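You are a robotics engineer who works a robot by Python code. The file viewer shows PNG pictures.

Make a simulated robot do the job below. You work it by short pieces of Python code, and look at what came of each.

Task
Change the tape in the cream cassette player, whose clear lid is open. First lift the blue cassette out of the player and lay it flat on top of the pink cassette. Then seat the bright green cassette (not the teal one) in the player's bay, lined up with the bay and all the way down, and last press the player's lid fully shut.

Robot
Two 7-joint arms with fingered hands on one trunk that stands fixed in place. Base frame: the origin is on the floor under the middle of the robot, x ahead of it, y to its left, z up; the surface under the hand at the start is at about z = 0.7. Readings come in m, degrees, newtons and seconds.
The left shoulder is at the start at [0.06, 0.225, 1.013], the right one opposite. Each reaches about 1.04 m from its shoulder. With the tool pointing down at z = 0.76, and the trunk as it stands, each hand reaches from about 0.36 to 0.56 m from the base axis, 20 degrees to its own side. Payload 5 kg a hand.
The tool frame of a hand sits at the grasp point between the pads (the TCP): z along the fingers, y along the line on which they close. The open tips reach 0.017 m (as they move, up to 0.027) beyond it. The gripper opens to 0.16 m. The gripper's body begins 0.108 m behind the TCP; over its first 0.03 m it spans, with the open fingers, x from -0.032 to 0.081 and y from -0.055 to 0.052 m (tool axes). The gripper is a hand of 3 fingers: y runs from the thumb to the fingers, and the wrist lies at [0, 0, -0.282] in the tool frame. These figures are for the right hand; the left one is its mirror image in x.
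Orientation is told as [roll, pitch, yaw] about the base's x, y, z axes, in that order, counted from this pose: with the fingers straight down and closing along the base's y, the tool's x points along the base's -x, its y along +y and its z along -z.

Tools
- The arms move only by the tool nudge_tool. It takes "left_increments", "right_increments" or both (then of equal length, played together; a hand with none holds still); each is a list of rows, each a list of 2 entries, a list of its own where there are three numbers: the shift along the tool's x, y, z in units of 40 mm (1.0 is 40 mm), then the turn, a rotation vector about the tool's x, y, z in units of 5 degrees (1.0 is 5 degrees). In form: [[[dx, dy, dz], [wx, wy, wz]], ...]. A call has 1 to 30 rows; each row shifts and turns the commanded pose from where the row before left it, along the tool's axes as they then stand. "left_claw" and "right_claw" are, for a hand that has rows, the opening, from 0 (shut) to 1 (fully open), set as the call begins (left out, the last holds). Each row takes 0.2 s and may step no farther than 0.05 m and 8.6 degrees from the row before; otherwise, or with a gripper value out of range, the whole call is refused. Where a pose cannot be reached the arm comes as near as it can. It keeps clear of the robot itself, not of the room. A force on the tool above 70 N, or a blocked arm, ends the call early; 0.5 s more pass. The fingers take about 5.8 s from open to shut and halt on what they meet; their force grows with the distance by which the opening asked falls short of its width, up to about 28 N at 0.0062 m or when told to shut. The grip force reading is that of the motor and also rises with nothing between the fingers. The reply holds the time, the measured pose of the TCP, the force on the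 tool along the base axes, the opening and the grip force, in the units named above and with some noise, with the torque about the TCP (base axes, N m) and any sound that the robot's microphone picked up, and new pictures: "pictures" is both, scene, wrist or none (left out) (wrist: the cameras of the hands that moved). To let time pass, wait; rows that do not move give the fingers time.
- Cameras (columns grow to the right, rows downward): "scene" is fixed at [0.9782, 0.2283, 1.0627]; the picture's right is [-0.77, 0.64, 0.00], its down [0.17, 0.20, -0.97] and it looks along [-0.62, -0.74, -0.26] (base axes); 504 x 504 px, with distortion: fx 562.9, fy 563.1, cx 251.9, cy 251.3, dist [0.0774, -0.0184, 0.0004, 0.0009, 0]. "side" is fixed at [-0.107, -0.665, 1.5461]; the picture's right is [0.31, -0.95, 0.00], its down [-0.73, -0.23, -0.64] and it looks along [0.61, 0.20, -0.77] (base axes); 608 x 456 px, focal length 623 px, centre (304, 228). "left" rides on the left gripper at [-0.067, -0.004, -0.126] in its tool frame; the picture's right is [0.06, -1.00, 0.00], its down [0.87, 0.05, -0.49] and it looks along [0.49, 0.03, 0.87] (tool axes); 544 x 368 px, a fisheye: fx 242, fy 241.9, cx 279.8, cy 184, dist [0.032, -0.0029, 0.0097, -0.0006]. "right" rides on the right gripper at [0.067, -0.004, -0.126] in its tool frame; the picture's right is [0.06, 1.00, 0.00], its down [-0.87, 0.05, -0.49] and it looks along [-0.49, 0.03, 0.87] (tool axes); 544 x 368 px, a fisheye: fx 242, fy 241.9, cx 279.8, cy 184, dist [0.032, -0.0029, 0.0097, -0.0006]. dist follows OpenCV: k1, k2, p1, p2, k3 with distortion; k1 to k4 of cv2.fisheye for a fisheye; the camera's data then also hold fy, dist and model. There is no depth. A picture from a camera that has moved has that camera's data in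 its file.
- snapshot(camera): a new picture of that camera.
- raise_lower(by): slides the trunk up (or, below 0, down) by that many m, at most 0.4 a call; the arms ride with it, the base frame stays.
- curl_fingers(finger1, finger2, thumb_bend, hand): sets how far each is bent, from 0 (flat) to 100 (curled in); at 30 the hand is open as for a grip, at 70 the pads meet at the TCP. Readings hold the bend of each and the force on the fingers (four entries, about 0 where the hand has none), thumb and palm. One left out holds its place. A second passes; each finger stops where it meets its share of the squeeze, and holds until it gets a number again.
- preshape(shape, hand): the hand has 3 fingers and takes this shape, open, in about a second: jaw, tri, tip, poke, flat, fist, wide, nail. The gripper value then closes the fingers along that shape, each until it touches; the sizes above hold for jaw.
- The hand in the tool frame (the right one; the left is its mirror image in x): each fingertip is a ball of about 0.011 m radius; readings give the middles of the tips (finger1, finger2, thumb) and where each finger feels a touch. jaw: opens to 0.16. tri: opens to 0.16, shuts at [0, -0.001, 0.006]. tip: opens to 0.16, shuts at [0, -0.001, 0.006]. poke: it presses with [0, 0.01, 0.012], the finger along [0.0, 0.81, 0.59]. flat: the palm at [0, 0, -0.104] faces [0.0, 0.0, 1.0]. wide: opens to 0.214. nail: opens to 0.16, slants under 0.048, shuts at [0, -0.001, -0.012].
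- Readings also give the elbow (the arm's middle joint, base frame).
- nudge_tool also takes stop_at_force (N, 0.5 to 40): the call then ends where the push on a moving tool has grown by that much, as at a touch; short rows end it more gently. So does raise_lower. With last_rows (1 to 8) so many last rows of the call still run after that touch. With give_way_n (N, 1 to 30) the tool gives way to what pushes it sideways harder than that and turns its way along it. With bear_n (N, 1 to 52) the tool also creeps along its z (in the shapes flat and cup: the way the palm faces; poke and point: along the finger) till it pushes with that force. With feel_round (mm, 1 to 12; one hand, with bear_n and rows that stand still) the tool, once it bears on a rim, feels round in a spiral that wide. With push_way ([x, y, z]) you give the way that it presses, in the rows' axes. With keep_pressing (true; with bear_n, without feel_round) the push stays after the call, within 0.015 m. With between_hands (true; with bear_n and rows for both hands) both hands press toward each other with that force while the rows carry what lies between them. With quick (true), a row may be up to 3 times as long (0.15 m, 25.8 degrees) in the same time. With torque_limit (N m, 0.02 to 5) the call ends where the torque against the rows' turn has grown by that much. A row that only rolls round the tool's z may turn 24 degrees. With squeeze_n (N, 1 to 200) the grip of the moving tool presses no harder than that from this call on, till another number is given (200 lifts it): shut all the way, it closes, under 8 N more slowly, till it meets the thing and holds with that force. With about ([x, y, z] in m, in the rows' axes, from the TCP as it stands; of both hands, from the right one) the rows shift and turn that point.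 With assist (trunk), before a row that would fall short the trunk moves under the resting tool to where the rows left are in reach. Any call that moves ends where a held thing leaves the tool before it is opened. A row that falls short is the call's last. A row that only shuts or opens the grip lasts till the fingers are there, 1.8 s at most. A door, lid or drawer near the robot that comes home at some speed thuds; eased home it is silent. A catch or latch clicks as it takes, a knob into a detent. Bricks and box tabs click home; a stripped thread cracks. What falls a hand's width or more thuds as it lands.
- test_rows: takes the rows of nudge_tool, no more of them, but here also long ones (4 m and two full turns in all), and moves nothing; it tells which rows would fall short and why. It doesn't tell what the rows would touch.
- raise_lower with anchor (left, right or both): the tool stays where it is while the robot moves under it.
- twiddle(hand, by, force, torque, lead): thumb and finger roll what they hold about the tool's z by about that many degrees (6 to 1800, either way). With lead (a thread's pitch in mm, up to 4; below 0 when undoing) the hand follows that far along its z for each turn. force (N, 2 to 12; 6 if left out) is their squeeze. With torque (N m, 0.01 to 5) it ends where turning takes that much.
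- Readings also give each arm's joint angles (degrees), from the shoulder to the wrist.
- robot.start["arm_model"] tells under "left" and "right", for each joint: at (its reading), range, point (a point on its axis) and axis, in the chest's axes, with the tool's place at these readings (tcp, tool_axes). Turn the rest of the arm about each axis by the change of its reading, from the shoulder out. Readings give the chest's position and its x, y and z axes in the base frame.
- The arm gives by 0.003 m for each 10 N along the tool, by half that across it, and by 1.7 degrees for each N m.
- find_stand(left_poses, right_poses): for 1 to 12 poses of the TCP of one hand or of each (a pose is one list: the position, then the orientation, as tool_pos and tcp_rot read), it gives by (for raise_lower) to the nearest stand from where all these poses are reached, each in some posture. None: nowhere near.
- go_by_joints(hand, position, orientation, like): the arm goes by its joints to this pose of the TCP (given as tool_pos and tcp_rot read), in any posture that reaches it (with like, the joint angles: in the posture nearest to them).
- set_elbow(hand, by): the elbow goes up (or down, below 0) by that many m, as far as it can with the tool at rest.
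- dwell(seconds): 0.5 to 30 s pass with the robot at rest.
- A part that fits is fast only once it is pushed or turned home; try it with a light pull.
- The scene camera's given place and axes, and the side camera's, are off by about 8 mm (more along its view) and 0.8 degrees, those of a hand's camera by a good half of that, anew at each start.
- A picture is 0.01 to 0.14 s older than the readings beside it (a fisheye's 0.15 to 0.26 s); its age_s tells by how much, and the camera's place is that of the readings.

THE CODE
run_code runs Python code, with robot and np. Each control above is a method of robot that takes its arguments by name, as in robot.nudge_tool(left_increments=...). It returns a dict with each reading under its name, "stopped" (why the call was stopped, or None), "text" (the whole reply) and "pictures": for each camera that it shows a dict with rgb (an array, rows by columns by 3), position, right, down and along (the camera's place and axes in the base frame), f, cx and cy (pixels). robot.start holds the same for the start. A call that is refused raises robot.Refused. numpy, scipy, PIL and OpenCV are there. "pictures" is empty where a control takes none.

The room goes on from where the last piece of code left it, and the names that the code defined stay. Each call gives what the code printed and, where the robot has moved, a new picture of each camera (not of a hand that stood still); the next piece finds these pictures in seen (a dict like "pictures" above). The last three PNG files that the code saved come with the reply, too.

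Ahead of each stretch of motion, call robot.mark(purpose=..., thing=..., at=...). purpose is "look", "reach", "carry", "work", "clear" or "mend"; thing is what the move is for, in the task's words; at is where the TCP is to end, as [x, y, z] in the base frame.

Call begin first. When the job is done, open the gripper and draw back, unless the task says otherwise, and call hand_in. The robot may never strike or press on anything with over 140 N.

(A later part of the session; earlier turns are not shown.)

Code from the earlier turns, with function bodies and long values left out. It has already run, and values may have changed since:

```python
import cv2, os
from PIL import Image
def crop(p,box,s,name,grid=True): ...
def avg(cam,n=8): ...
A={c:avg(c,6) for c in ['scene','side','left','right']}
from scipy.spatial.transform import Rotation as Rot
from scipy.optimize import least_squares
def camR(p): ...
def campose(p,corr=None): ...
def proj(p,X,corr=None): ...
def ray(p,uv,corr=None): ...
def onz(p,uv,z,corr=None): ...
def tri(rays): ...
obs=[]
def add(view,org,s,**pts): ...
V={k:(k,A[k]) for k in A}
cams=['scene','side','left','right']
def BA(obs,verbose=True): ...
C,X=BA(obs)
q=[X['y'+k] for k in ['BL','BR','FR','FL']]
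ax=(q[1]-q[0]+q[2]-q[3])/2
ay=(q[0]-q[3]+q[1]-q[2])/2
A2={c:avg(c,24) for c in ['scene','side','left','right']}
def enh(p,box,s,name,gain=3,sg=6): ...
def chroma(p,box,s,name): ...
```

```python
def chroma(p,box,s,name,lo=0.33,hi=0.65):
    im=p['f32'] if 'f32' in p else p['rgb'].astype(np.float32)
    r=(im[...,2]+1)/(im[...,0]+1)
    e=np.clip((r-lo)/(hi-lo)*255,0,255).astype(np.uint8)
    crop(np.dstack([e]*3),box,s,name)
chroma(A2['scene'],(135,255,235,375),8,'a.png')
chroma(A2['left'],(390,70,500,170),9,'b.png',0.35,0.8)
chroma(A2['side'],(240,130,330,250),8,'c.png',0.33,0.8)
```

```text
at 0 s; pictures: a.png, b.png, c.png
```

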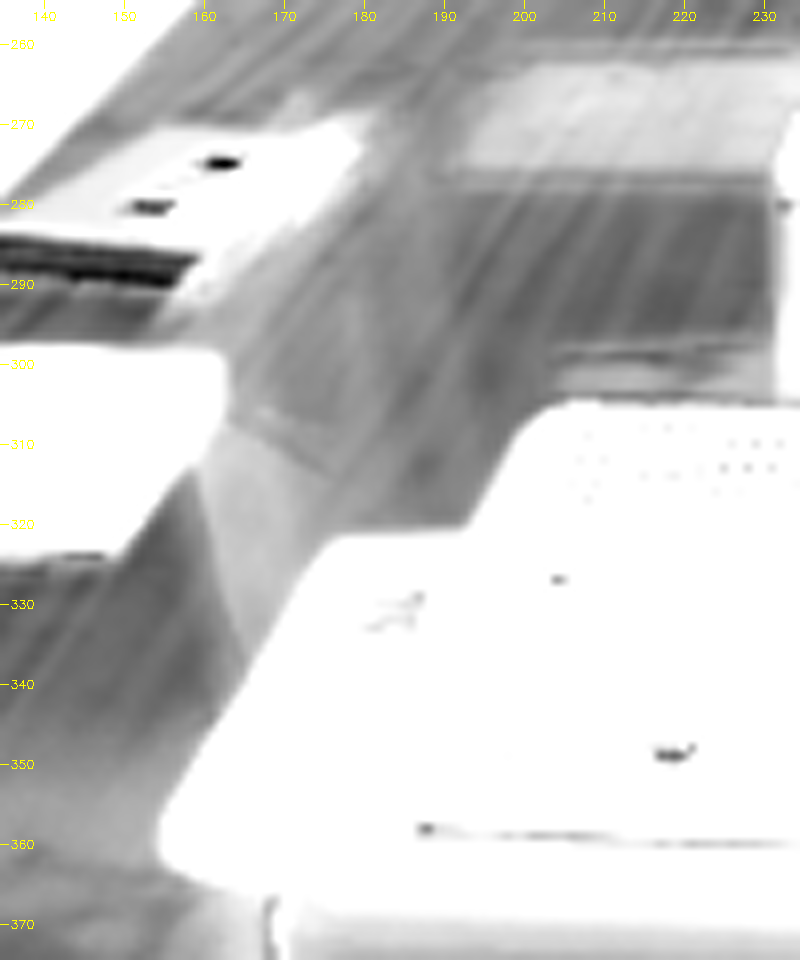

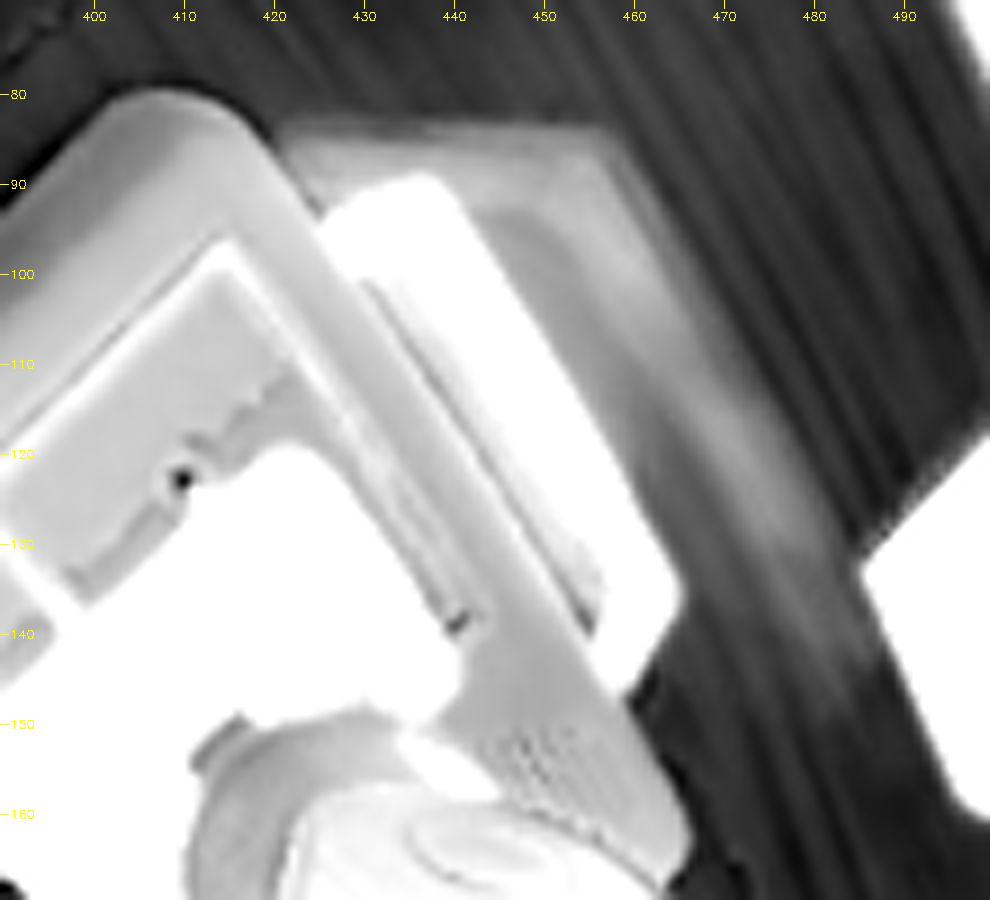

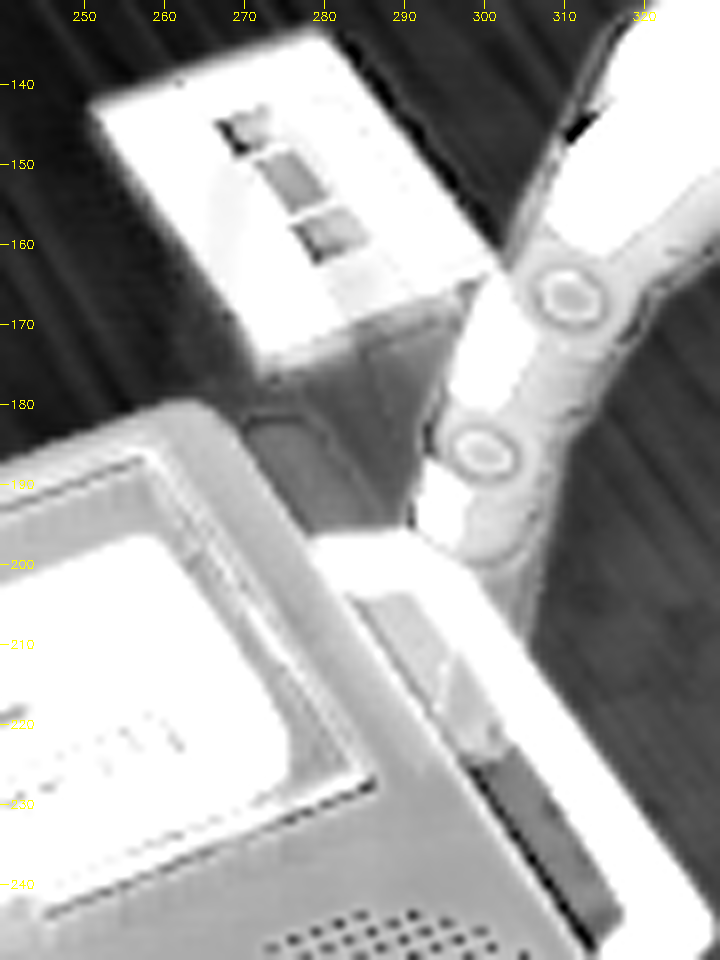

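```python
O=np.array([0.5378,-0.3645,0.]); a=np.radians(-134.9)
U=np.array([np.cos(a),np.sin(a),0]); W=np.array([-np.sin(a),np.cos(a),0]); Z=np.array([0,0,1.])
B=np.c_[U,W,Z]
def toP(x): return (np.asarray(x)-O)@B
def frP(q): return O+np.asarray(q,float)@B.T
def onu(c,uv,u,p=None):
    t,d=ray(p or A[c],uv,C[c]); t=toP(t); d=d@B; return t+d*(u-t[0])/d[0]
for uv in [(154,295),(159,312),(165,335),(168,345),(170,354),(186,360),(182,345),(170,295)]: print('scene near',uv,onu('scene',uv,-0.06))
for uv in [(172,266),(187,267),(190,285),(200,326)]: print('scene far',uv,onu('scene',uv,0.06))
for uv in [(457,84),(421,83),(447,92)]: print('left',uv,onu('left',uv,-0.06))
for uv in [(487,143),(481,150)]: print('left',uv,onu('left',uv,0.06))
for uv in [(303,222),(309,188),(292,226)]: print('side',uv,onu('side',uv,0.06))
print('spindle',toP(onz(A['scene'],(218.3,348),0.746,C['scene'])),toP(onz(A['left'],(410.3,123.5),0.748,C['left'])))
for n in X: print(n,toP(X[n]))
# holes in teal (right cam)
for c,pts in (('t',[(698,645),(732,682),(700,712),(664,680),(806,755),(840,789),(808,820),(774,787)]),('p',[(218,198),(247,238),(210,274),(181,235),(296,320),(326,362),(290,396),(259,353)])):
    q=[X[c+k] for k in ['TL','TR','BR','BL']]; m=np.mean(q,0)
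    ax=(q[1]-q[0]+q[2]-q[3]); ax/=np.linalg.norm(ax); ay=np.cross(Z,ax)
    for (x,y) in pts:
        w=onz(A['right'],(110+x/6-.5,20+y/6-.5),m[2],C['right'])-m; print(c,round(w@ax,4),round(w@ay,4))
# ortho views
def ortho(p,corr,z,ur,vr,res=0.0005,name=None,marks=None):
    us=np.arange(ur[0],ur[1],res); vs=np.arange(vr[1],vr[0],-res)
    uu,vv=np.meshgrid(us,vs); Q=frP(np.c_[uu.ravel(),vv.ravel(),np.full(uu.size,z)])
    m=proj(p,Q,corr).reshape(*uu.shape,2).astype(np.float32)
    im=cv2.remap(p['rgb'],m[...,0],m[...,1],cv2.INTER_CUBIC).copy()
    st=0.05 if res>0.0004 else 0.01
    for u in np.arange(np.ceil(ur[0]/st)*st,ur[1],st):
        x=int(round((u-ur[0])/res)); cv2.line(im,(x,0),(x,8),(255,255,0),1); cv2.putText(im,'%d'%round(u*1000),(x-12,20),0,0.4,(255,255,0),1)
    for v in np.arange(np.ceil(vr[0]/st)*st,vr[1],st):
        y=int(round((vr[1]-v)/res)); cv2.line(im,(0,y),(8,y),(255,255,0),1); cv2.putText(im,'%d'%round(v*1000),(10,y+4),0,0.4,(255,255,0),1)
    if name: Image.fromarray(im).save(name)
    return im
ortho(A2['side'],C['side'],0.746,(-0.3,0.55),(-0.2,0.35),0.0007,'a.png');
for uv in [(420,230),(540,378),(300,95)]: print('wall',toP(onz(A['side'],uv,0.70,C['side'])))
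for uv in [(60,353),(152,261)]: print('wall',toP(onz(A['scene'],uv,0.70,C['scene'])))
print('shoulders',toP([0.06,0.225,1.013]),toP([0.06,-0.225,1.013]),toP(robot.start['left_tool_pos']),toP(robot.start['right_tool_pos']))
crop(A2['scene'],(0,0,252,252),4,'b.png'); crop(A2['side'],(304,0,608,260),3,'c.png')
```

```text
scene near (154, 295) [-0.06    0.0771  0.8346]
scene near (159, 312) [-0.06    0.0714  0.8116]
scene near (165, 335) [-0.06    0.0646  0.7801]
scene near (168, 345) [-0.06    0.0611  0.7662]
scene near (170, 354) [-0.06    0.0589  0.7536]
scene near (186, 360) [-0.06    0.0378  0.7458]
scene near (182, 345) [-0.06    0.0425  0.7668]
scene near (170, 295) [-0.06    0.0562  0.8352]
scene far (172, 266) [0.06   0.0806 0.8396]
scene far (187, 267) [0.06   0.058  0.8386]
scene far (190, 285) [0.06   0.0542 0.8107]
scene far (200, 326) [0.06   0.0404 0.7457]
left (457, 84) [-0.06    0.0825  0.8284]
left (421, 83) [-0.06    0.0652  0.7417]
left (447, 92) [-0.06    0.0627  0.8239]
left (487, 143) [0.06   0.0759 0.8385]
left (481, 150) [0.06   0.0588 0.8398]
side (303, 222) [0.06   0.0666 0.7506]
side (309, 188) [0.06   0.0777 0.828 ]
side (292, 226) [0.06   0.0459 0.7516]
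spindle [-0.0189  0.0008  0.746 ] [-0.0203  0.0002  0.748 ]
bBL [-0.0144  0.0189  0.7639]
bBR [-0.0146 -0.0802  0.7617]
bTL [0.0495 0.0188 0.7634]
bTR [ 0.0475 -0.0797  0.7629]
gBL [-0.2015  0.0847  0.7108]
gBR [-0.1029  0.0863  0.7117]
gTL [-0.2017  0.1486  0.7108]
gTR [-0.1035  0.1495  0.712 ]
led [ 0.1223 -0.1019  0.7464]
pBL [0.4617 0.215  0.7138]
pBR [0.3653 0.2365 0.7131]
pTL [0.4478 0.1524 0.7142]
pTR [0.3507 0.1745 0.712 ]
tBL [0.1696 0.1521 0.7106]
tBR [0.2689 0.1515 0.713 ]
tTL [0.1699 0.2156 0.7128]
tTR [0.2689 0.2162 0.7139]
yBL [-0.0559  0.0377  0.7489]
yBR [0.0558 0.0377 0.7487]
yFL [-0.0561 -0.0379  0.7485]
yFR [ 0.0562 -0.0377  0.7505]
t 0.029 -0.0077
t 0.015 -0.007
t 0.0151 0.006
t 0.0285 0.0067
t -0.0142 -0.0071
t -0.028 -0.007
t -0.0286 0.0065
t -0.0149 0.0066
p -0.029 0.0069
p -0.0145 0.0078
p -0.0135 -0.0073
p -0.028 -0.0084
p 0.0128 0.0069
p 0.0275 0.0076
p 0.0287 -0.007
p 0.0134 -0.0078
wall [0.134 0.261 0.7  ]
wall [0.452  0.2568 0.7   ]
wall [-0.3009  0.2465  0.7   ]
wall [0.0469 0.2567 0.7   ]
wall [0.5903 0.2556 0.7   ]
shoulders [-0.0803 -0.7546  1.013 ] [ 0.2385 -0.4369  1.013 ] [-0.2179 -0.1239  1.0218] [0.224  0.0804 0.9647]
at 0 s; pictures: a.png, b.png, c.png
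```

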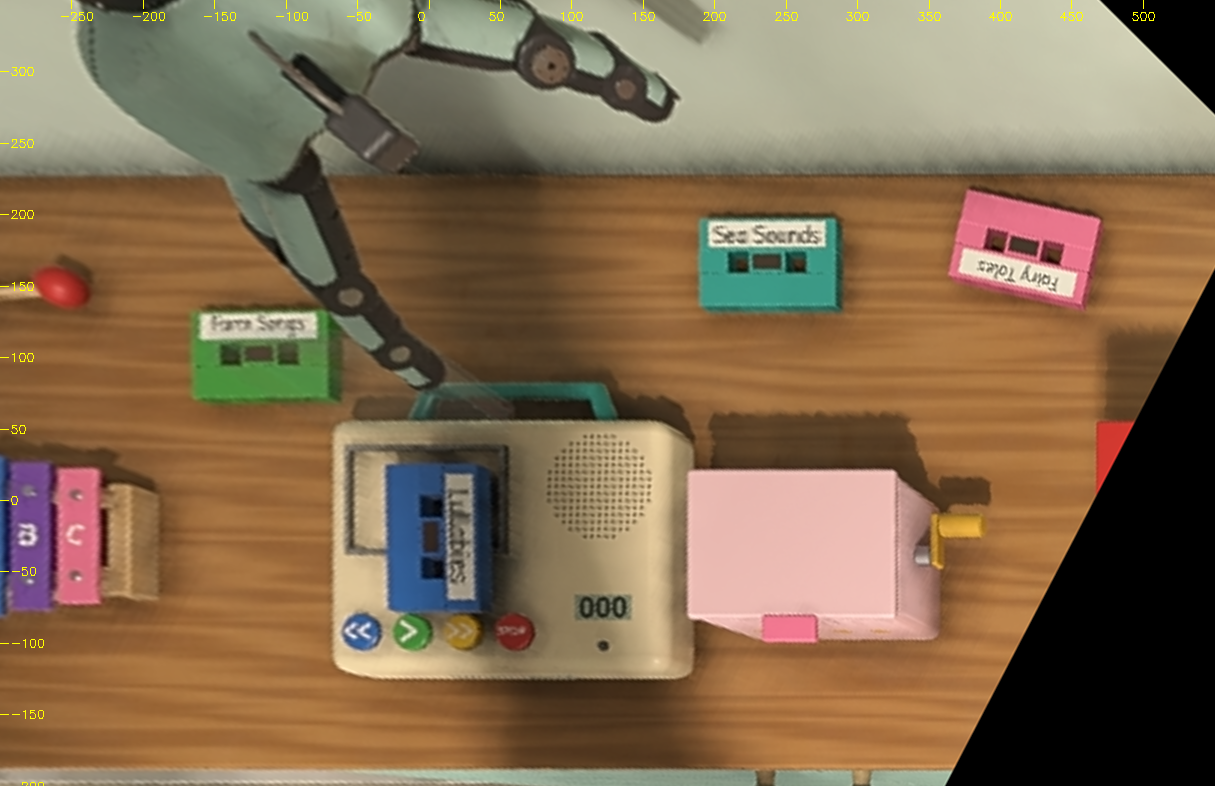

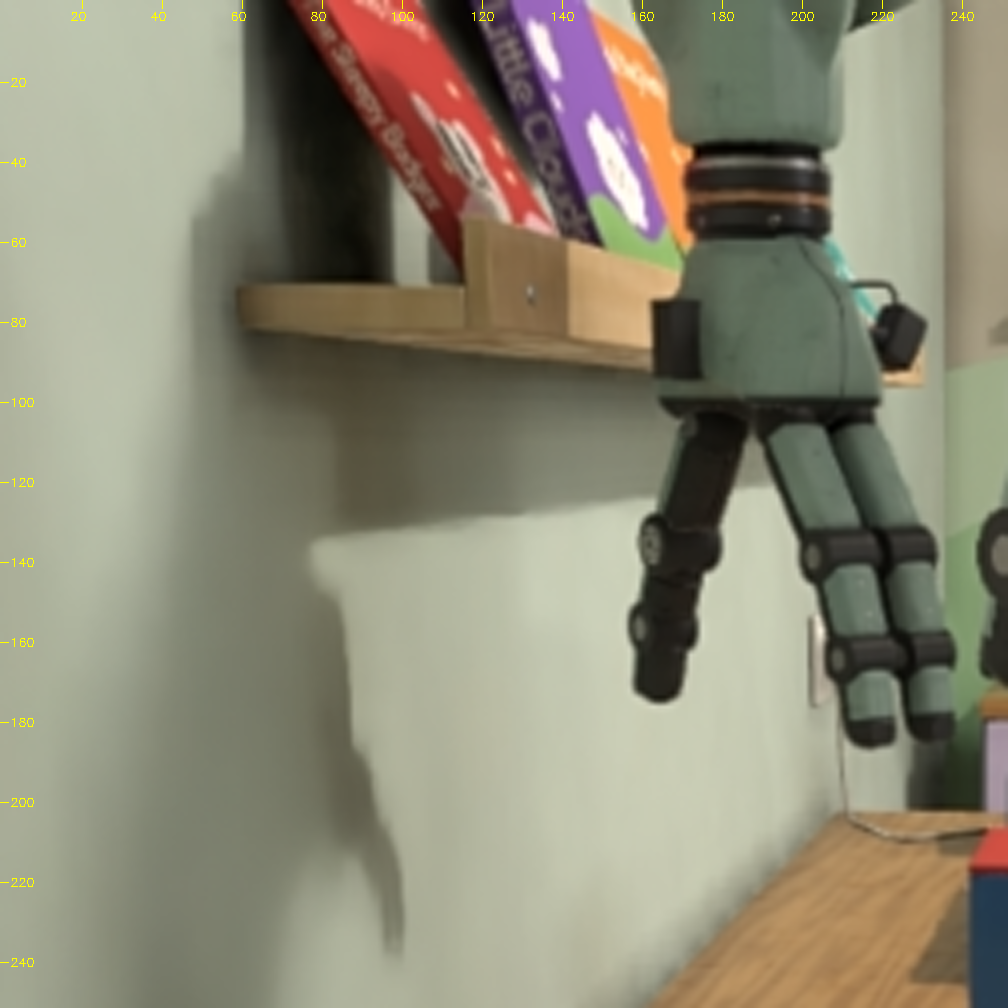

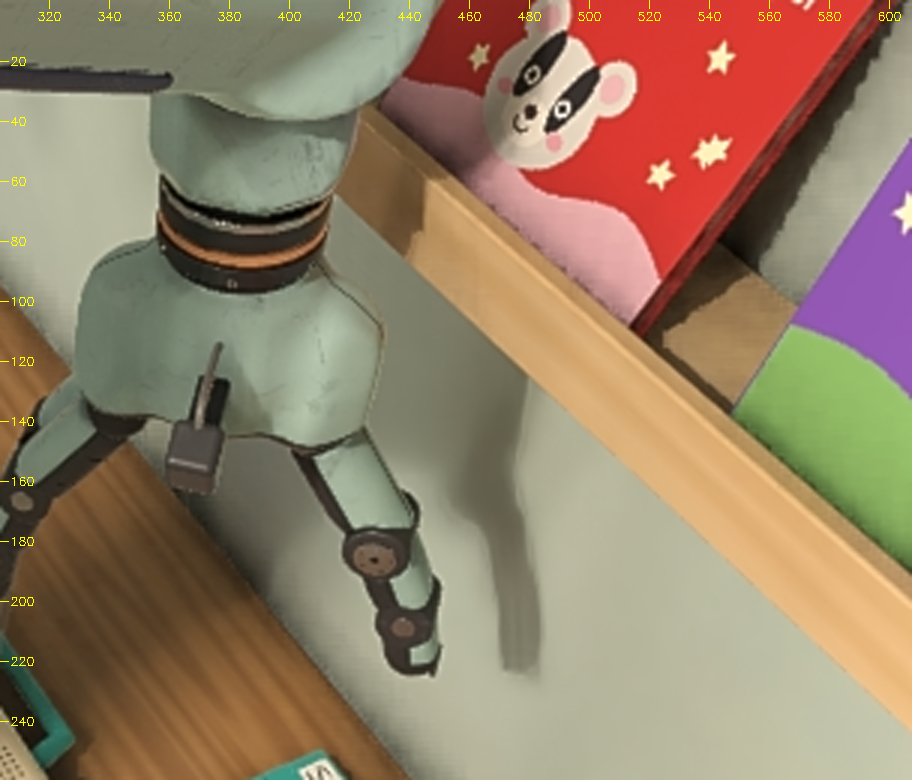

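```python
def rayP(c,uv,p=None):
    t,d=ray(p or A[c],uv,C[c]); return toP(t),d@B
def line_vz(l):  # edges running along u: intersect rays in the (v,z) plane
    M=np.zeros((2,2));b=np.zeros(2)
    for c,uv in l:
        t,d=rayP(c,uv); d=d[1:]/np.linalg.norm(d[1:]); Q=np.eye(2)-np.outer(d,d); M+=Q;b+=Q@t[1:]
    return np.linalg.solve(M,b)
s3=lambda x,y:(304+x/3-.5,y/3-.5); s4=lambda x,y:(x/4-.5,y/4-.5)
lo=line_vz([('side',s3(530,378)),('side',s3(900,725)),('scene',s4(490,333)),('scene',s4(650,348))]); print('shelf front bottom',lo)
hi=line_vz([('side',s3(430,180)),('side',s3(900,598)),('scene',s4(490,220)),('scene',s4(670,268))]); print('lip top',hi)
bk=line_vz([('side',s3(725,245)),('side',s3(795,305)),('scene',s4(238,287))]); print('shelf back top',bk)
t,d=rayP('scene',s4(488,333)); print('shelf end',t+d*(lo[0]-t[1])/d[1])
t,d=rayP('scene',s4(238,330)); print('shelf end back',t+d*(bk[0]-t[1])/d[1])
print('table back',line_vz([('side',(420,230)),('side',(540,378)),('scene',(60,353)),('scene',(152,261)),('right',(110,72)),('right',(236,189))]))
for uv in [(110,72),(236,189),(160,119)]: print(toP(onz(A['right'],uv,0.70,C['right'])))
# boxes
for n,a_,b_ in [('pinkbox far-back',(313,288),(232.5,276)),('pinkbox far-front',(253,314),(288,277))]:
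    print(n,toP(tri([ray(A['side'],a_,C['side']),ray(A['scene'],b_,C['scene'])])))
print('redbox',toP(tri([ray(A['side'],(441,439),C['side']),ray(A['scene'],(243,217),C['scene'])])))
R0=np.diag([-1.,1,-1])
def toolR(rpy): return Rot.from_euler('xyz',rpy,degrees=True).as_matrix()@R0
def rpyOf(R): return Rot.from_matrix(R@R0.T).as_euler('xyz',degrees=True)
def fk(r,hand='right',q=None):
    m=robot.start['arm_model'][hand]; q=np.array(r[hand+'_joint angles'] if q is None else q)
    pts=np.array(m['point']+[m['tcp']]); ax=np.array(m['axis']); T=np.array(m['tool_axes'])
    for i in range(7):
        Rr=Rot.from_rotvec(ax[i]/np.linalg.norm(ax[i])*np.radians(q[i]-m['at'][i])).as_matrix()
        pts[i+1:]=(pts[i+1:]-pts[i])@Rr.T+pts[i]; ax[i+1:]=ax[i+1:]@Rr.T; T=T@Rr.T
    Cx=np.array(r['chest axes']); return np.array(r['chest position'])+pts@Cx,(T@Cx).T
r=robot.start
ims=[]
for c in ['scene','side']:
    im=cv2.resize(A2[c]['rgb'],None,fx=2,fy=2,interpolation=cv2.INTER_CUBIC)
    for h in ['left','right']:
        pts,_=fk(r,h); Rt=toolR(r[h+'_tcp_rot']); tips=np.array(r[h+'_tool_pos'])+np.array(r[h+'_fingertips'])@Rt.T
        for u in proj(A[c],np.r_[pts[3:],tips],C[c]):
            if np.all(np.abs(u)<3000): cv2.circle(im,tuple(int(round(x*2+.5)) for x in u),3,(255,0,255),-1)
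    Image.fromarray(im).save(c+'.png')
print(toP(fk(r)[0]))
```

```text
shelf front bottom [0.1606 1.1044]
lip top [0.16   1.1438]
shelf back top [0.2577 1.1184]
shelf end [0.1217 0.1606 1.1024]
shelf end back [0.1281 0.2577 1.103 ]
table back [0.2618 0.6945]
[0.476 0.261 0.7  ]
[0.1506 0.2556 0.7   ]
[0.3426 0.2571 0.7   ]
pinkbox far-back [0.2052 0.0079 0.7827]
pinkbox far-front [ 0.2054 -0.0896  0.7833]
redbox [0.4924 0.0206 0.8345]
[[ 0.1972 -0.4786  0.8522]
 [ 0.2386 -0.4373  1.0126]
 [ 0.2634 -0.3945  1.1225]
 [ 0.3116 -0.2589  1.3671]
 [ 0.2876 -0.1426  1.3529]
 [ 0.2225  0.0652  1.2514]
 [ 0.2228  0.066   1.1814]
 [ 0.2233  0.0684  0.9696]]
at 0 s; pictures: scene.png, side.png
```

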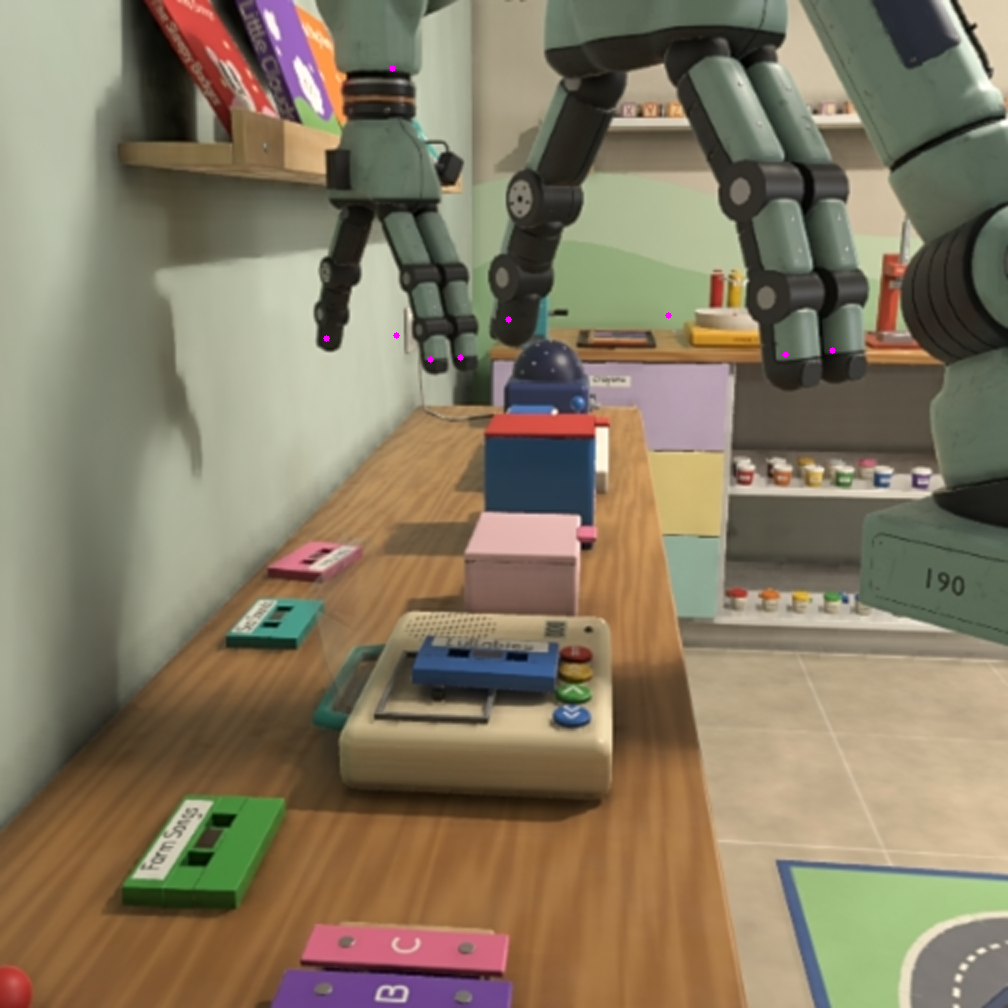

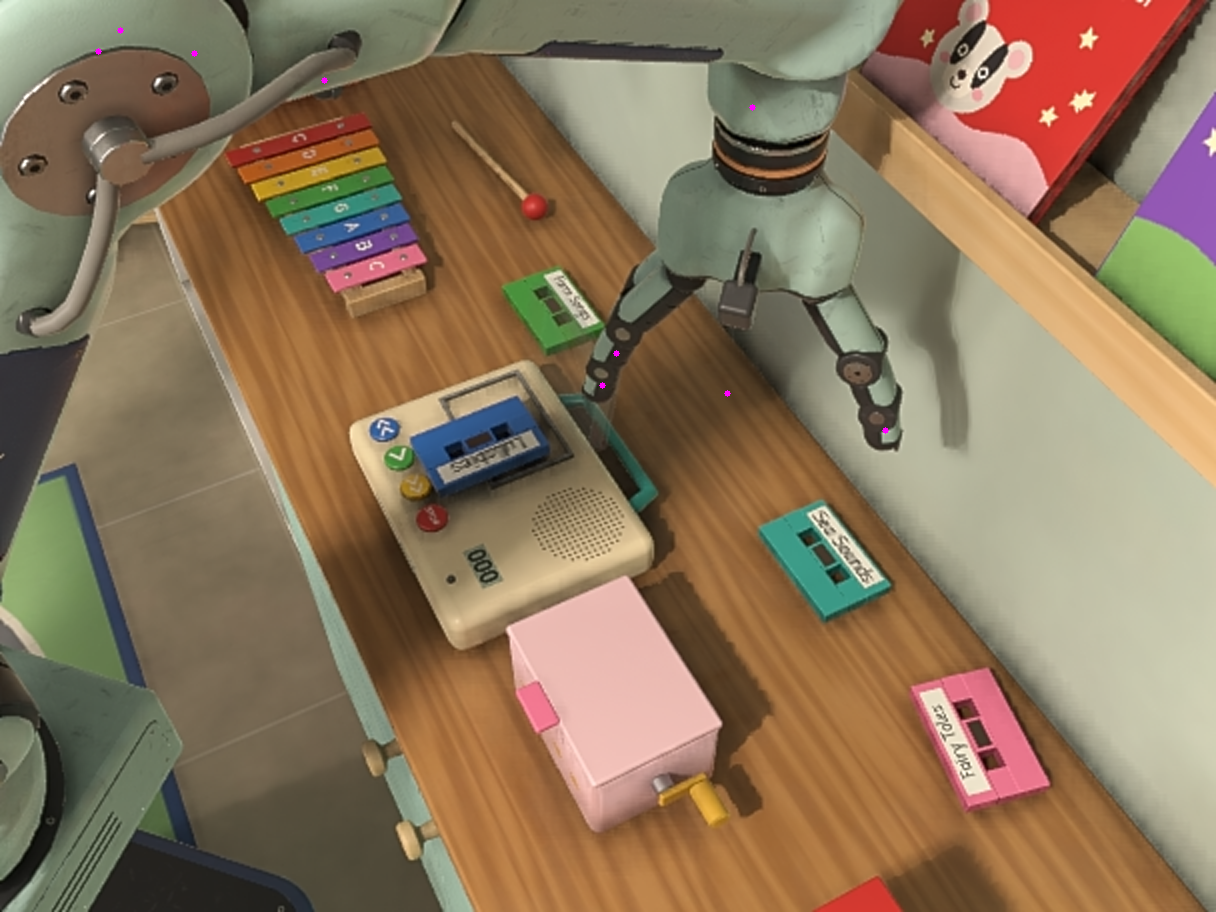

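```python
from scipy.interpolate import CubicSpline, PchipInterpolator
def fk(r,hand='right',q=None):
    m=robot.start['arm_model'][hand]; q=np.array(r[hand+'_joint angles'] if q is None else q)
    pts=np.array(m['point']+[m['tcp']]); ax=np.array(m['axis']); T=np.array(m['tool_axes']).T
    for i in range(7):
        Rr=Rot.from_rotvec(ax[i]/np.linalg.norm(ax[i])*np.radians(q[i]-m['at'][i])).as_matrix()
        pts[i+1:]=(pts[i+1:]-pts[i])@Rr.T+pts[i]; ax[i+1:]=ax[i+1:]@Rr.T; T=T@Rr.T
    Cx=np.array(r['chest axes']).T; return np.array(r['chest position'])+pts@Cx,(T@Cx).T
pts,T=fk(robot.start); print(pts[-1],pts[3],rpyOf(T))
# orientation in the player's frame: psi = heading of tool x from +u; lu, lv = lean of the wrist toward +u / +v (deg)
def ori(psi,lu=0,lv=0):
    p=np.radians(psi); x=np.array([np.cos(p),np.sin(p),0]); z=np.array([0,0,-1.]); R=np.c_[x,np.cross(z,x),z]
    return B@Rot.from_rotvec(np.radians([-lv,lu,0])).as_matrix()@R
def oriOf(R):
    Rp=B.T@R; up=-Rp[:,2]; ax=np.cross(Z,up); s=np.linalg.norm(ax); rv=ax/max(s,1e-12)*np.arctan2(s,up[2])
    x=Rot.from_rotvec(-rv).as_matrix()@Rp[:,0]
    return np.array([np.degrees(np.arctan2(x[1],x[0])),np.degrees(rv[1]),-np.degrees(rv[0])])
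last=robot.start
def state(r=None):
    r=r or last; return np.r_[toP(r['right_tool_pos']),oriOf(toolR(r['right_tcp_rot']))]
def plan(wps,n=None,vmax=0.03,wmax=6.5,start=None,ease=True):
    S=np.array([state() if start is None else start]+[list(w) for w in wps],float)
    S[:,3]=np.degrees(np.unwrap(np.radians(S[:,3])))
    d=np.diff(S,axis=0); L=np.maximum(np.linalg.norm(d[:,:3],axis=1)/vmax,np.linalg.norm(d[:,3:],axis=1)/wmax)+1e-6
    s=np.r_[0,np.cumsum(L)]; f=PchipInterpolator(s,S)
    n=n or int(min(30,np.ceil(s[-1]*1.1)+(3 if ease else 0)))
    w=np.ones(n)
    if ease:
        k=np.arange(n); w=np.minimum(1,np.minimum((k+0.7)/2.7,(n-k-0.3)/3.2))
    return f(np.r_[0,np.cumsum(w)]/w.sum()*s[-1])
def rows(S):
    out=[]
    for a_,b_ in zip(S[:-1],S[1:]):
        Ra,Rb=ori(*a_[3:]),ori(*b_[3:])
        out.append([list(map(float,Ra.T@(frP(b_[:3])-frP(a_[:3]))/0.04)),list(map(float,np.degrees(Rot.from_matrix(Ra.T@Rb).as_rotvec())/5))])
    return out
def tipsP(r=None):
    r=r or last; return toP(np.array(r['right_tool_pos'])+np.array(r['right_fingertips'])@toolR(r['right_tcp_rot']).T)
def show(r):
    print('t',r['time_s'],'stopped',r['stopped'],'\nstate',state(r),'F(uvz)',np.array(r['right_contact_force'])@B,'w',r['right_gripper_width'],'grip',r['right_grasp_force'],r['right_finger forces'])
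    print('tips',tipsP(r).round(4).tolist(),'elbow',toP(r['right_elbow']),'q',r['right_joint angles'])
    for k in r:
        if k not in robot.start: print(k,r[k])
def go(S,extra=0,**kw):
    global last
    last=robot.nudge_tool(right_increments=rows(S)+[[[0,0,0],[0,0,0]]]*extra,**kw); show(last); return last
print(state())
hov=[0.017,-0.033,0.825,-90,0,0]
S=np.array([state(),hov,[0.017,-0.033,0.777,-90,0,0],[0.25,0.075,0.80,-40,0,0],[0.405,0.189,0.737,-13,0,-3],[0.25,0.075,0.80,-40,0,0],[0,0.05,0.89,-80,0,0],[-0.152,0.117,0.726,-90,0,0],[0,0,0.775,-90,0,0],[0,0.1,0.83,-90,0,0]])
print(robot.test_rows(right_increments=rows(S))['text'])
w=fk(robot.start)[0][5]
for uv in [(448,3),(440,22),(425,35),(395,39)]:
    t,d=ray(A['side'],uv,C['side']); print('wrist radius',np.linalg.norm(np.cross(w-t,d)))
```

```text
[ 0.4291 -0.5718  0.9868] [ 0.1295 -0.3953  1.3767] [-1.7394  0.3504 -0.0073]
[  0.224    0.0804   0.9647 -45.2      0.0705  -0.071 ]
every row is in reach
right fingertips at the last pose, as now bent (base frame): [[0.659, -0.36, 0.821], [0.68, -0.381, 0.821], [0.542, -0.499, 0.824]]
wrist radius 0.06952616076003662
wrist radius 0.0724476595181714
wrist radius 0.07101607190554036
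wrist radius 0.06106420689161805
at 0 s; pictures: scene, side
```

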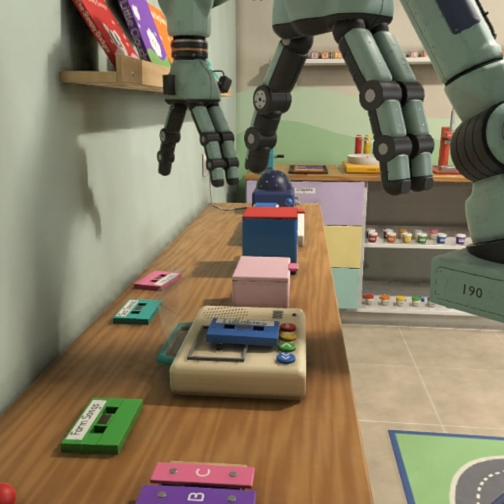

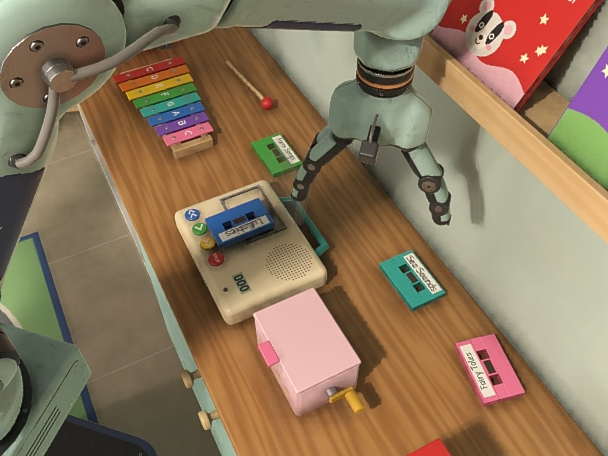

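```python
def fk(r,hand='right',q=None):
    m=robot.start['arm_model'][hand]; q=np.array(r[hand+'_joint angles'] if q is None else q)
    pts=np.array(m['point']+[m['tcp']]); ax=np.array(m['axis']); T=np.array(m['tool_axes'])
    for i in range(7):
        Rr=Rot.from_rotvec(ax[i]/np.linalg.norm(ax[i])*np.radians(q[i]-m['at'][i])).as_matrix()
        pts[i+1:]=(pts[i+1:]-pts[i])@Rr.T+pts[i]; ax[i+1:]=ax[i+1:]@Rr.T; T=T@Rr.T
    Cx=np.array(r['chest axes']); return np.array(r['chest position'])+pts@Cx,(T@Cx).T
w=np.array(robot.start['right_tool_pos'])+[0,0,0.282]
for uv in [(448,3),(440,22),(425,35),(395,39)]:
    t,d=ray(A['side'],uv,C['side']); print('wrist radius',np.linalg.norm(np.cross(w-t,d)))
hov=[0.017,-0.032,0.815,-90,0,0]
S=plan([[0.06,-0.02,0.89,-82,0,0],hov],n=14)
print(S.round(3))
robot.mark(purpose='reach',thing='blue cassette',at=list(map(float,frP([0.017,-0.032,0.777]))))
go(S,right_claw=0.54);
```

```text
wrist radius 0.049787637698863046
wrist radius 0.0511135156888009
wrist radius 0.049893100392326695
wrist radius 0.044241837763487314
[[  0.224   0.08    0.965 -45.2     0.07   -0.071]
 [  0.217   0.076   0.965 -46.774   0.067  -0.067]
 [  0.202   0.064   0.963 -50.49    0.058  -0.058]
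 [  0.178   0.047   0.959 -56.081   0.044  -0.045]
 [  0.155   0.032   0.952 -61.289   0.032  -0.032]
 [  0.134   0.018   0.942 -66.11    0.022  -0.022]
 [  0.114   0.006   0.932 -70.541   0.013  -0.013]
 [  0.096  -0.004   0.919 -74.579   0.006  -0.006]
 [  0.079  -0.013   0.906 -78.219   0.002  -0.002]
 [  0.063  -0.019   0.892 -81.46    0.     -0.   ]
 [  0.048  -0.024   0.876 -84.316   0.      0.   ]
 [  0.035  -0.028   0.855 -86.812   0.      0.   ]
 [  0.025  -0.031   0.834 -88.624   0.      0.   ]
 [  0.019  -0.032   0.821 -89.622   0.      0.   ]
 [  0.017  -0.032   0.815 -90.      0.      0.   ]]
t 3.8 stopped None 
state [  0.0192  -0.0348   0.8132 -89.8     -0.3     -0.001 ] F(uvz) [-0.2123 -0.0703  0.7   ] w 0.086 grip 0.1 [0.1, 0.1, 0.0, 0.0, 0.0, 0.0]
tips [[-0.0347, -0.0499, 0.8073], [-0.0347, -0.0197, 0.8068], [0.0745, -0.0349, 0.8085]] elbow [ 0.2236 -0.2081  1.3439] q [8.8, 20.7, -2.0, 118.1, -43.3, 47.9, -45.1]
right joints allow a turn about the tool's z of [360.0, -130.0]
at 4 s; pictures: scene, right, side
```

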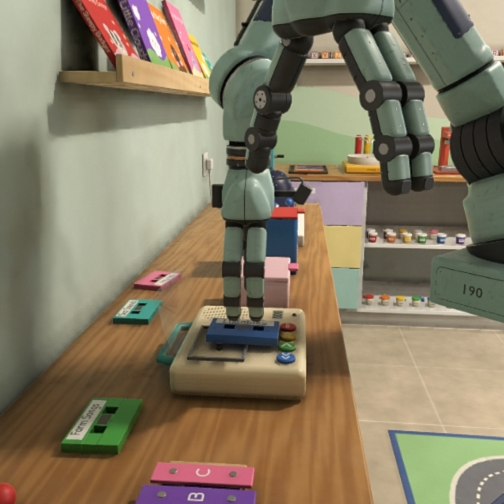

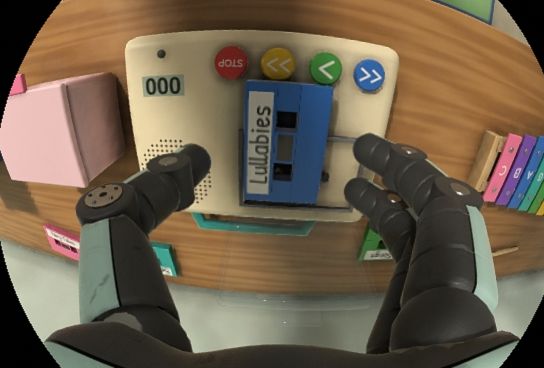

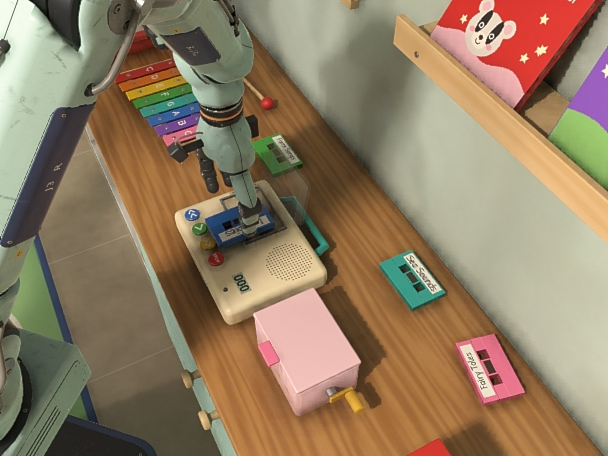

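```python
H1={c:avg(c,10) for c in ['scene','side','right']}
print({k:v for k,v in H1['right'].items() if k not in('rgb','f32')})
print(robot.snapshot(camera='right').keys())
crop(H1['right'],(210,35,400,235),5.5 and 5,'a.png')
crop(H1['scene'],(160,20,340,370),3,'b.png')
crop(H1['side'],(160,100,330,260),6,'c.png')
```

```text
{'position': array([ 0.4506, -0.3077,  0.9397]), 'right': array([ 0.6573,  0.7536, -0.0029]), 'down': array([ 0.6571, -0.5713,  0.4917]), 'along': array([ 0.3689, -0.3251, -0.8707]), 'f': 242.0, 'cx': 279.8, 'cy': 184.0, 'fy': 241.9, 'dist': array([ 0.032 , -0.0029,  0.0097, -0.0006]), 'model': 'fisheye', 'age_s': 0.197}
dict_keys(['stopped', 'text', 'taken', 'pictures'])
at 4 s; pictures: a.png, b.png, c.png
```

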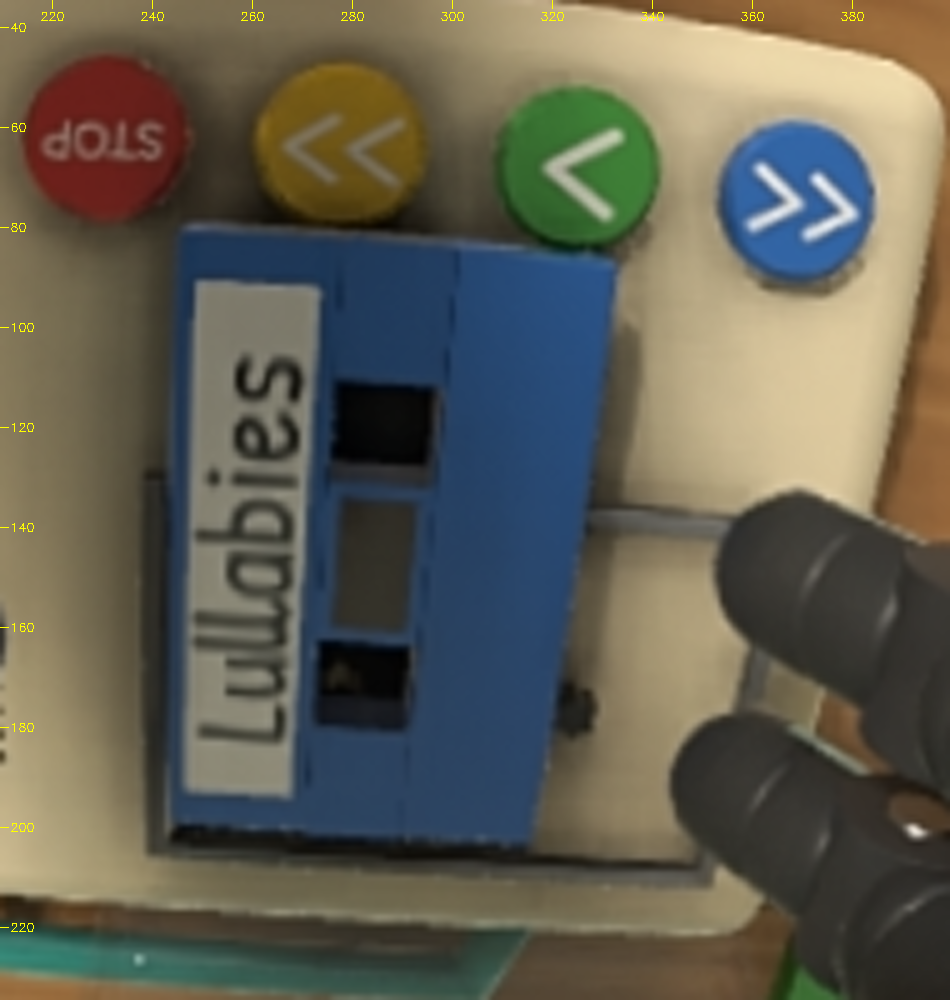

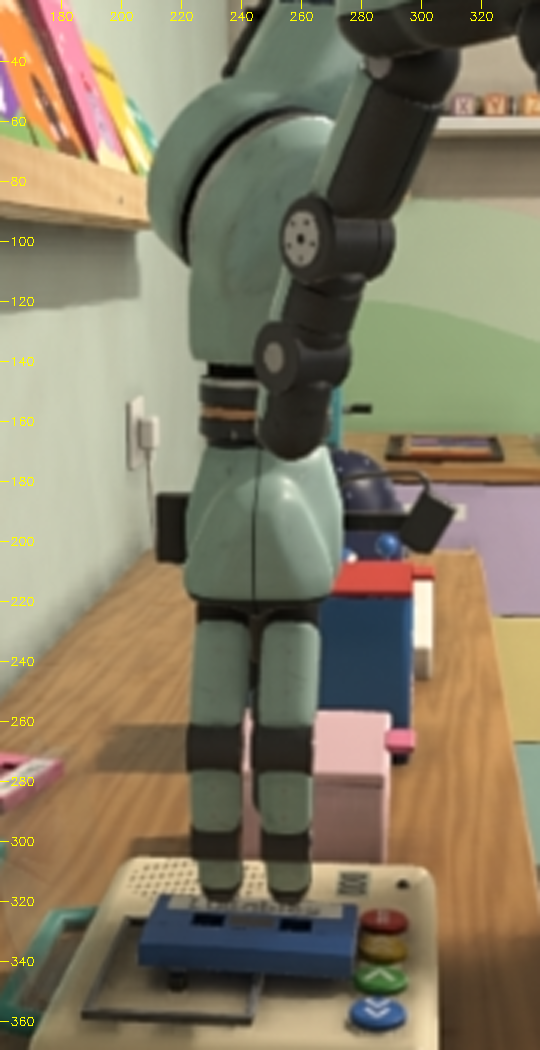

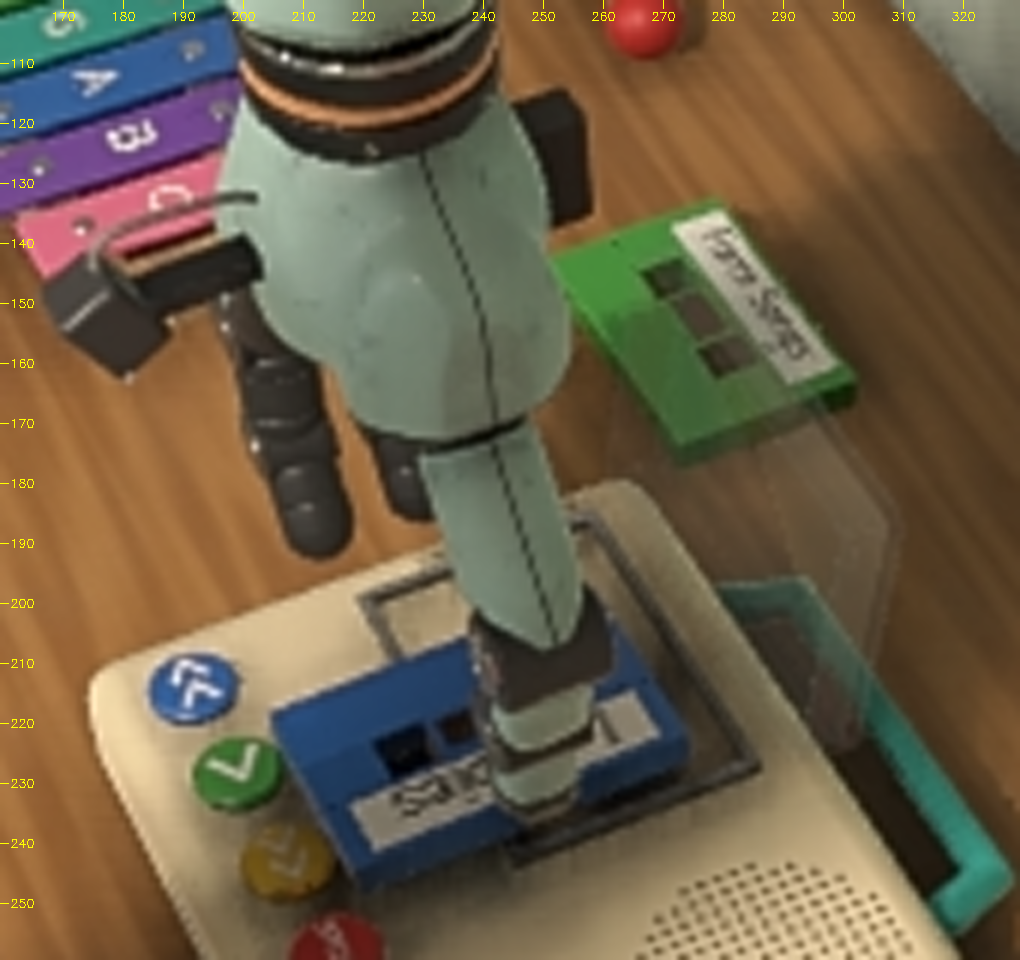

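```python
V['r1']=('right',H1['right']); R1=last
add('r1',(210,35),5,bTR=(180,231),bBR=(617,262),bBL=(533,846),bTL=(171,826),yFR=(143,467),yBR=(146,857),yBL=(712,887))
obs.append(('r1','led',np.array([161.0,53.5])))
C,X=BA(obs,False)
for c in cams: print(c,C[c][:3],np.degrees(C[c][3:]))
for n in X:
    if n[0] in 'byl': print(n,toP(X[n]))
def drawtips(p,r,box,s,name,corr,rad=0.011):
    x0,y0,x1,y1=box; im=cv2.resize(p['rgb'][y0:y1,x0:x1],None,fx=s,fy=s,interpolation=cv2.INTER_CUBIC).copy()
    _,t=campose(p,corr)
    for c in frP(tipsP(r)):
        d=(c-t)/np.linalg.norm(c-t); e1=np.cross(d,[0.3,0.5,0.1]); e1/=np.linalg.norm(e1); e2=np.cross(d,e1)
        th=np.linspace(0,2*np.pi,40)[:,None]
        for u in proj(p,c+rad*(np.cos(th)*e1+np.sin(th)*e2),corr): cv2.circle(im,(int((u[0]-x0+.5)*s),int((u[1]-y0+.5)*s)),1,(255,0,255),-1)
    Image.fromarray(im).save(name)
drawtips(H1['right'],R1,(150,115,410,225),5,'a.png',C['right'])
drawtips(H1['scene'],R1,(205,285,285,335),10,'b.png',C['scene'])
enh(H1['right'],(150,170,420,368),4,'c.png',gain=3,sg=8)
```

```text
scene [-0.0009 -0.006  -0.007 ] [ 0.5918 -0.1305 -0.0583]
side [-0.0009 -0.0043  0.0036] [0.0383 0.0214 0.276 ]
left [0.0008 0.0009 0.0025] [ 0.0691 -0.7155  0.0681]
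right [-0.0013  0.0039  0.0021] [-0.6031  0.1513 -0.1633]
bBL [-0.0174  0.0205  0.7658]
bBR [-0.017  -0.0787  0.763 ]
bTL [0.0461 0.0209 0.765 ]
bTR [ 0.0455 -0.0783  0.764 ]
led [ 0.1188 -0.1     0.747 ]
yBL [-0.0589  0.039   0.7507]
yBR [0.053  0.0392 0.75  ]
yFL [-0.0587 -0.0364  0.7501]
yFR [ 0.0527 -0.0374  0.7498]
at 4 s; pictures: a.png, b.png, c.png
```

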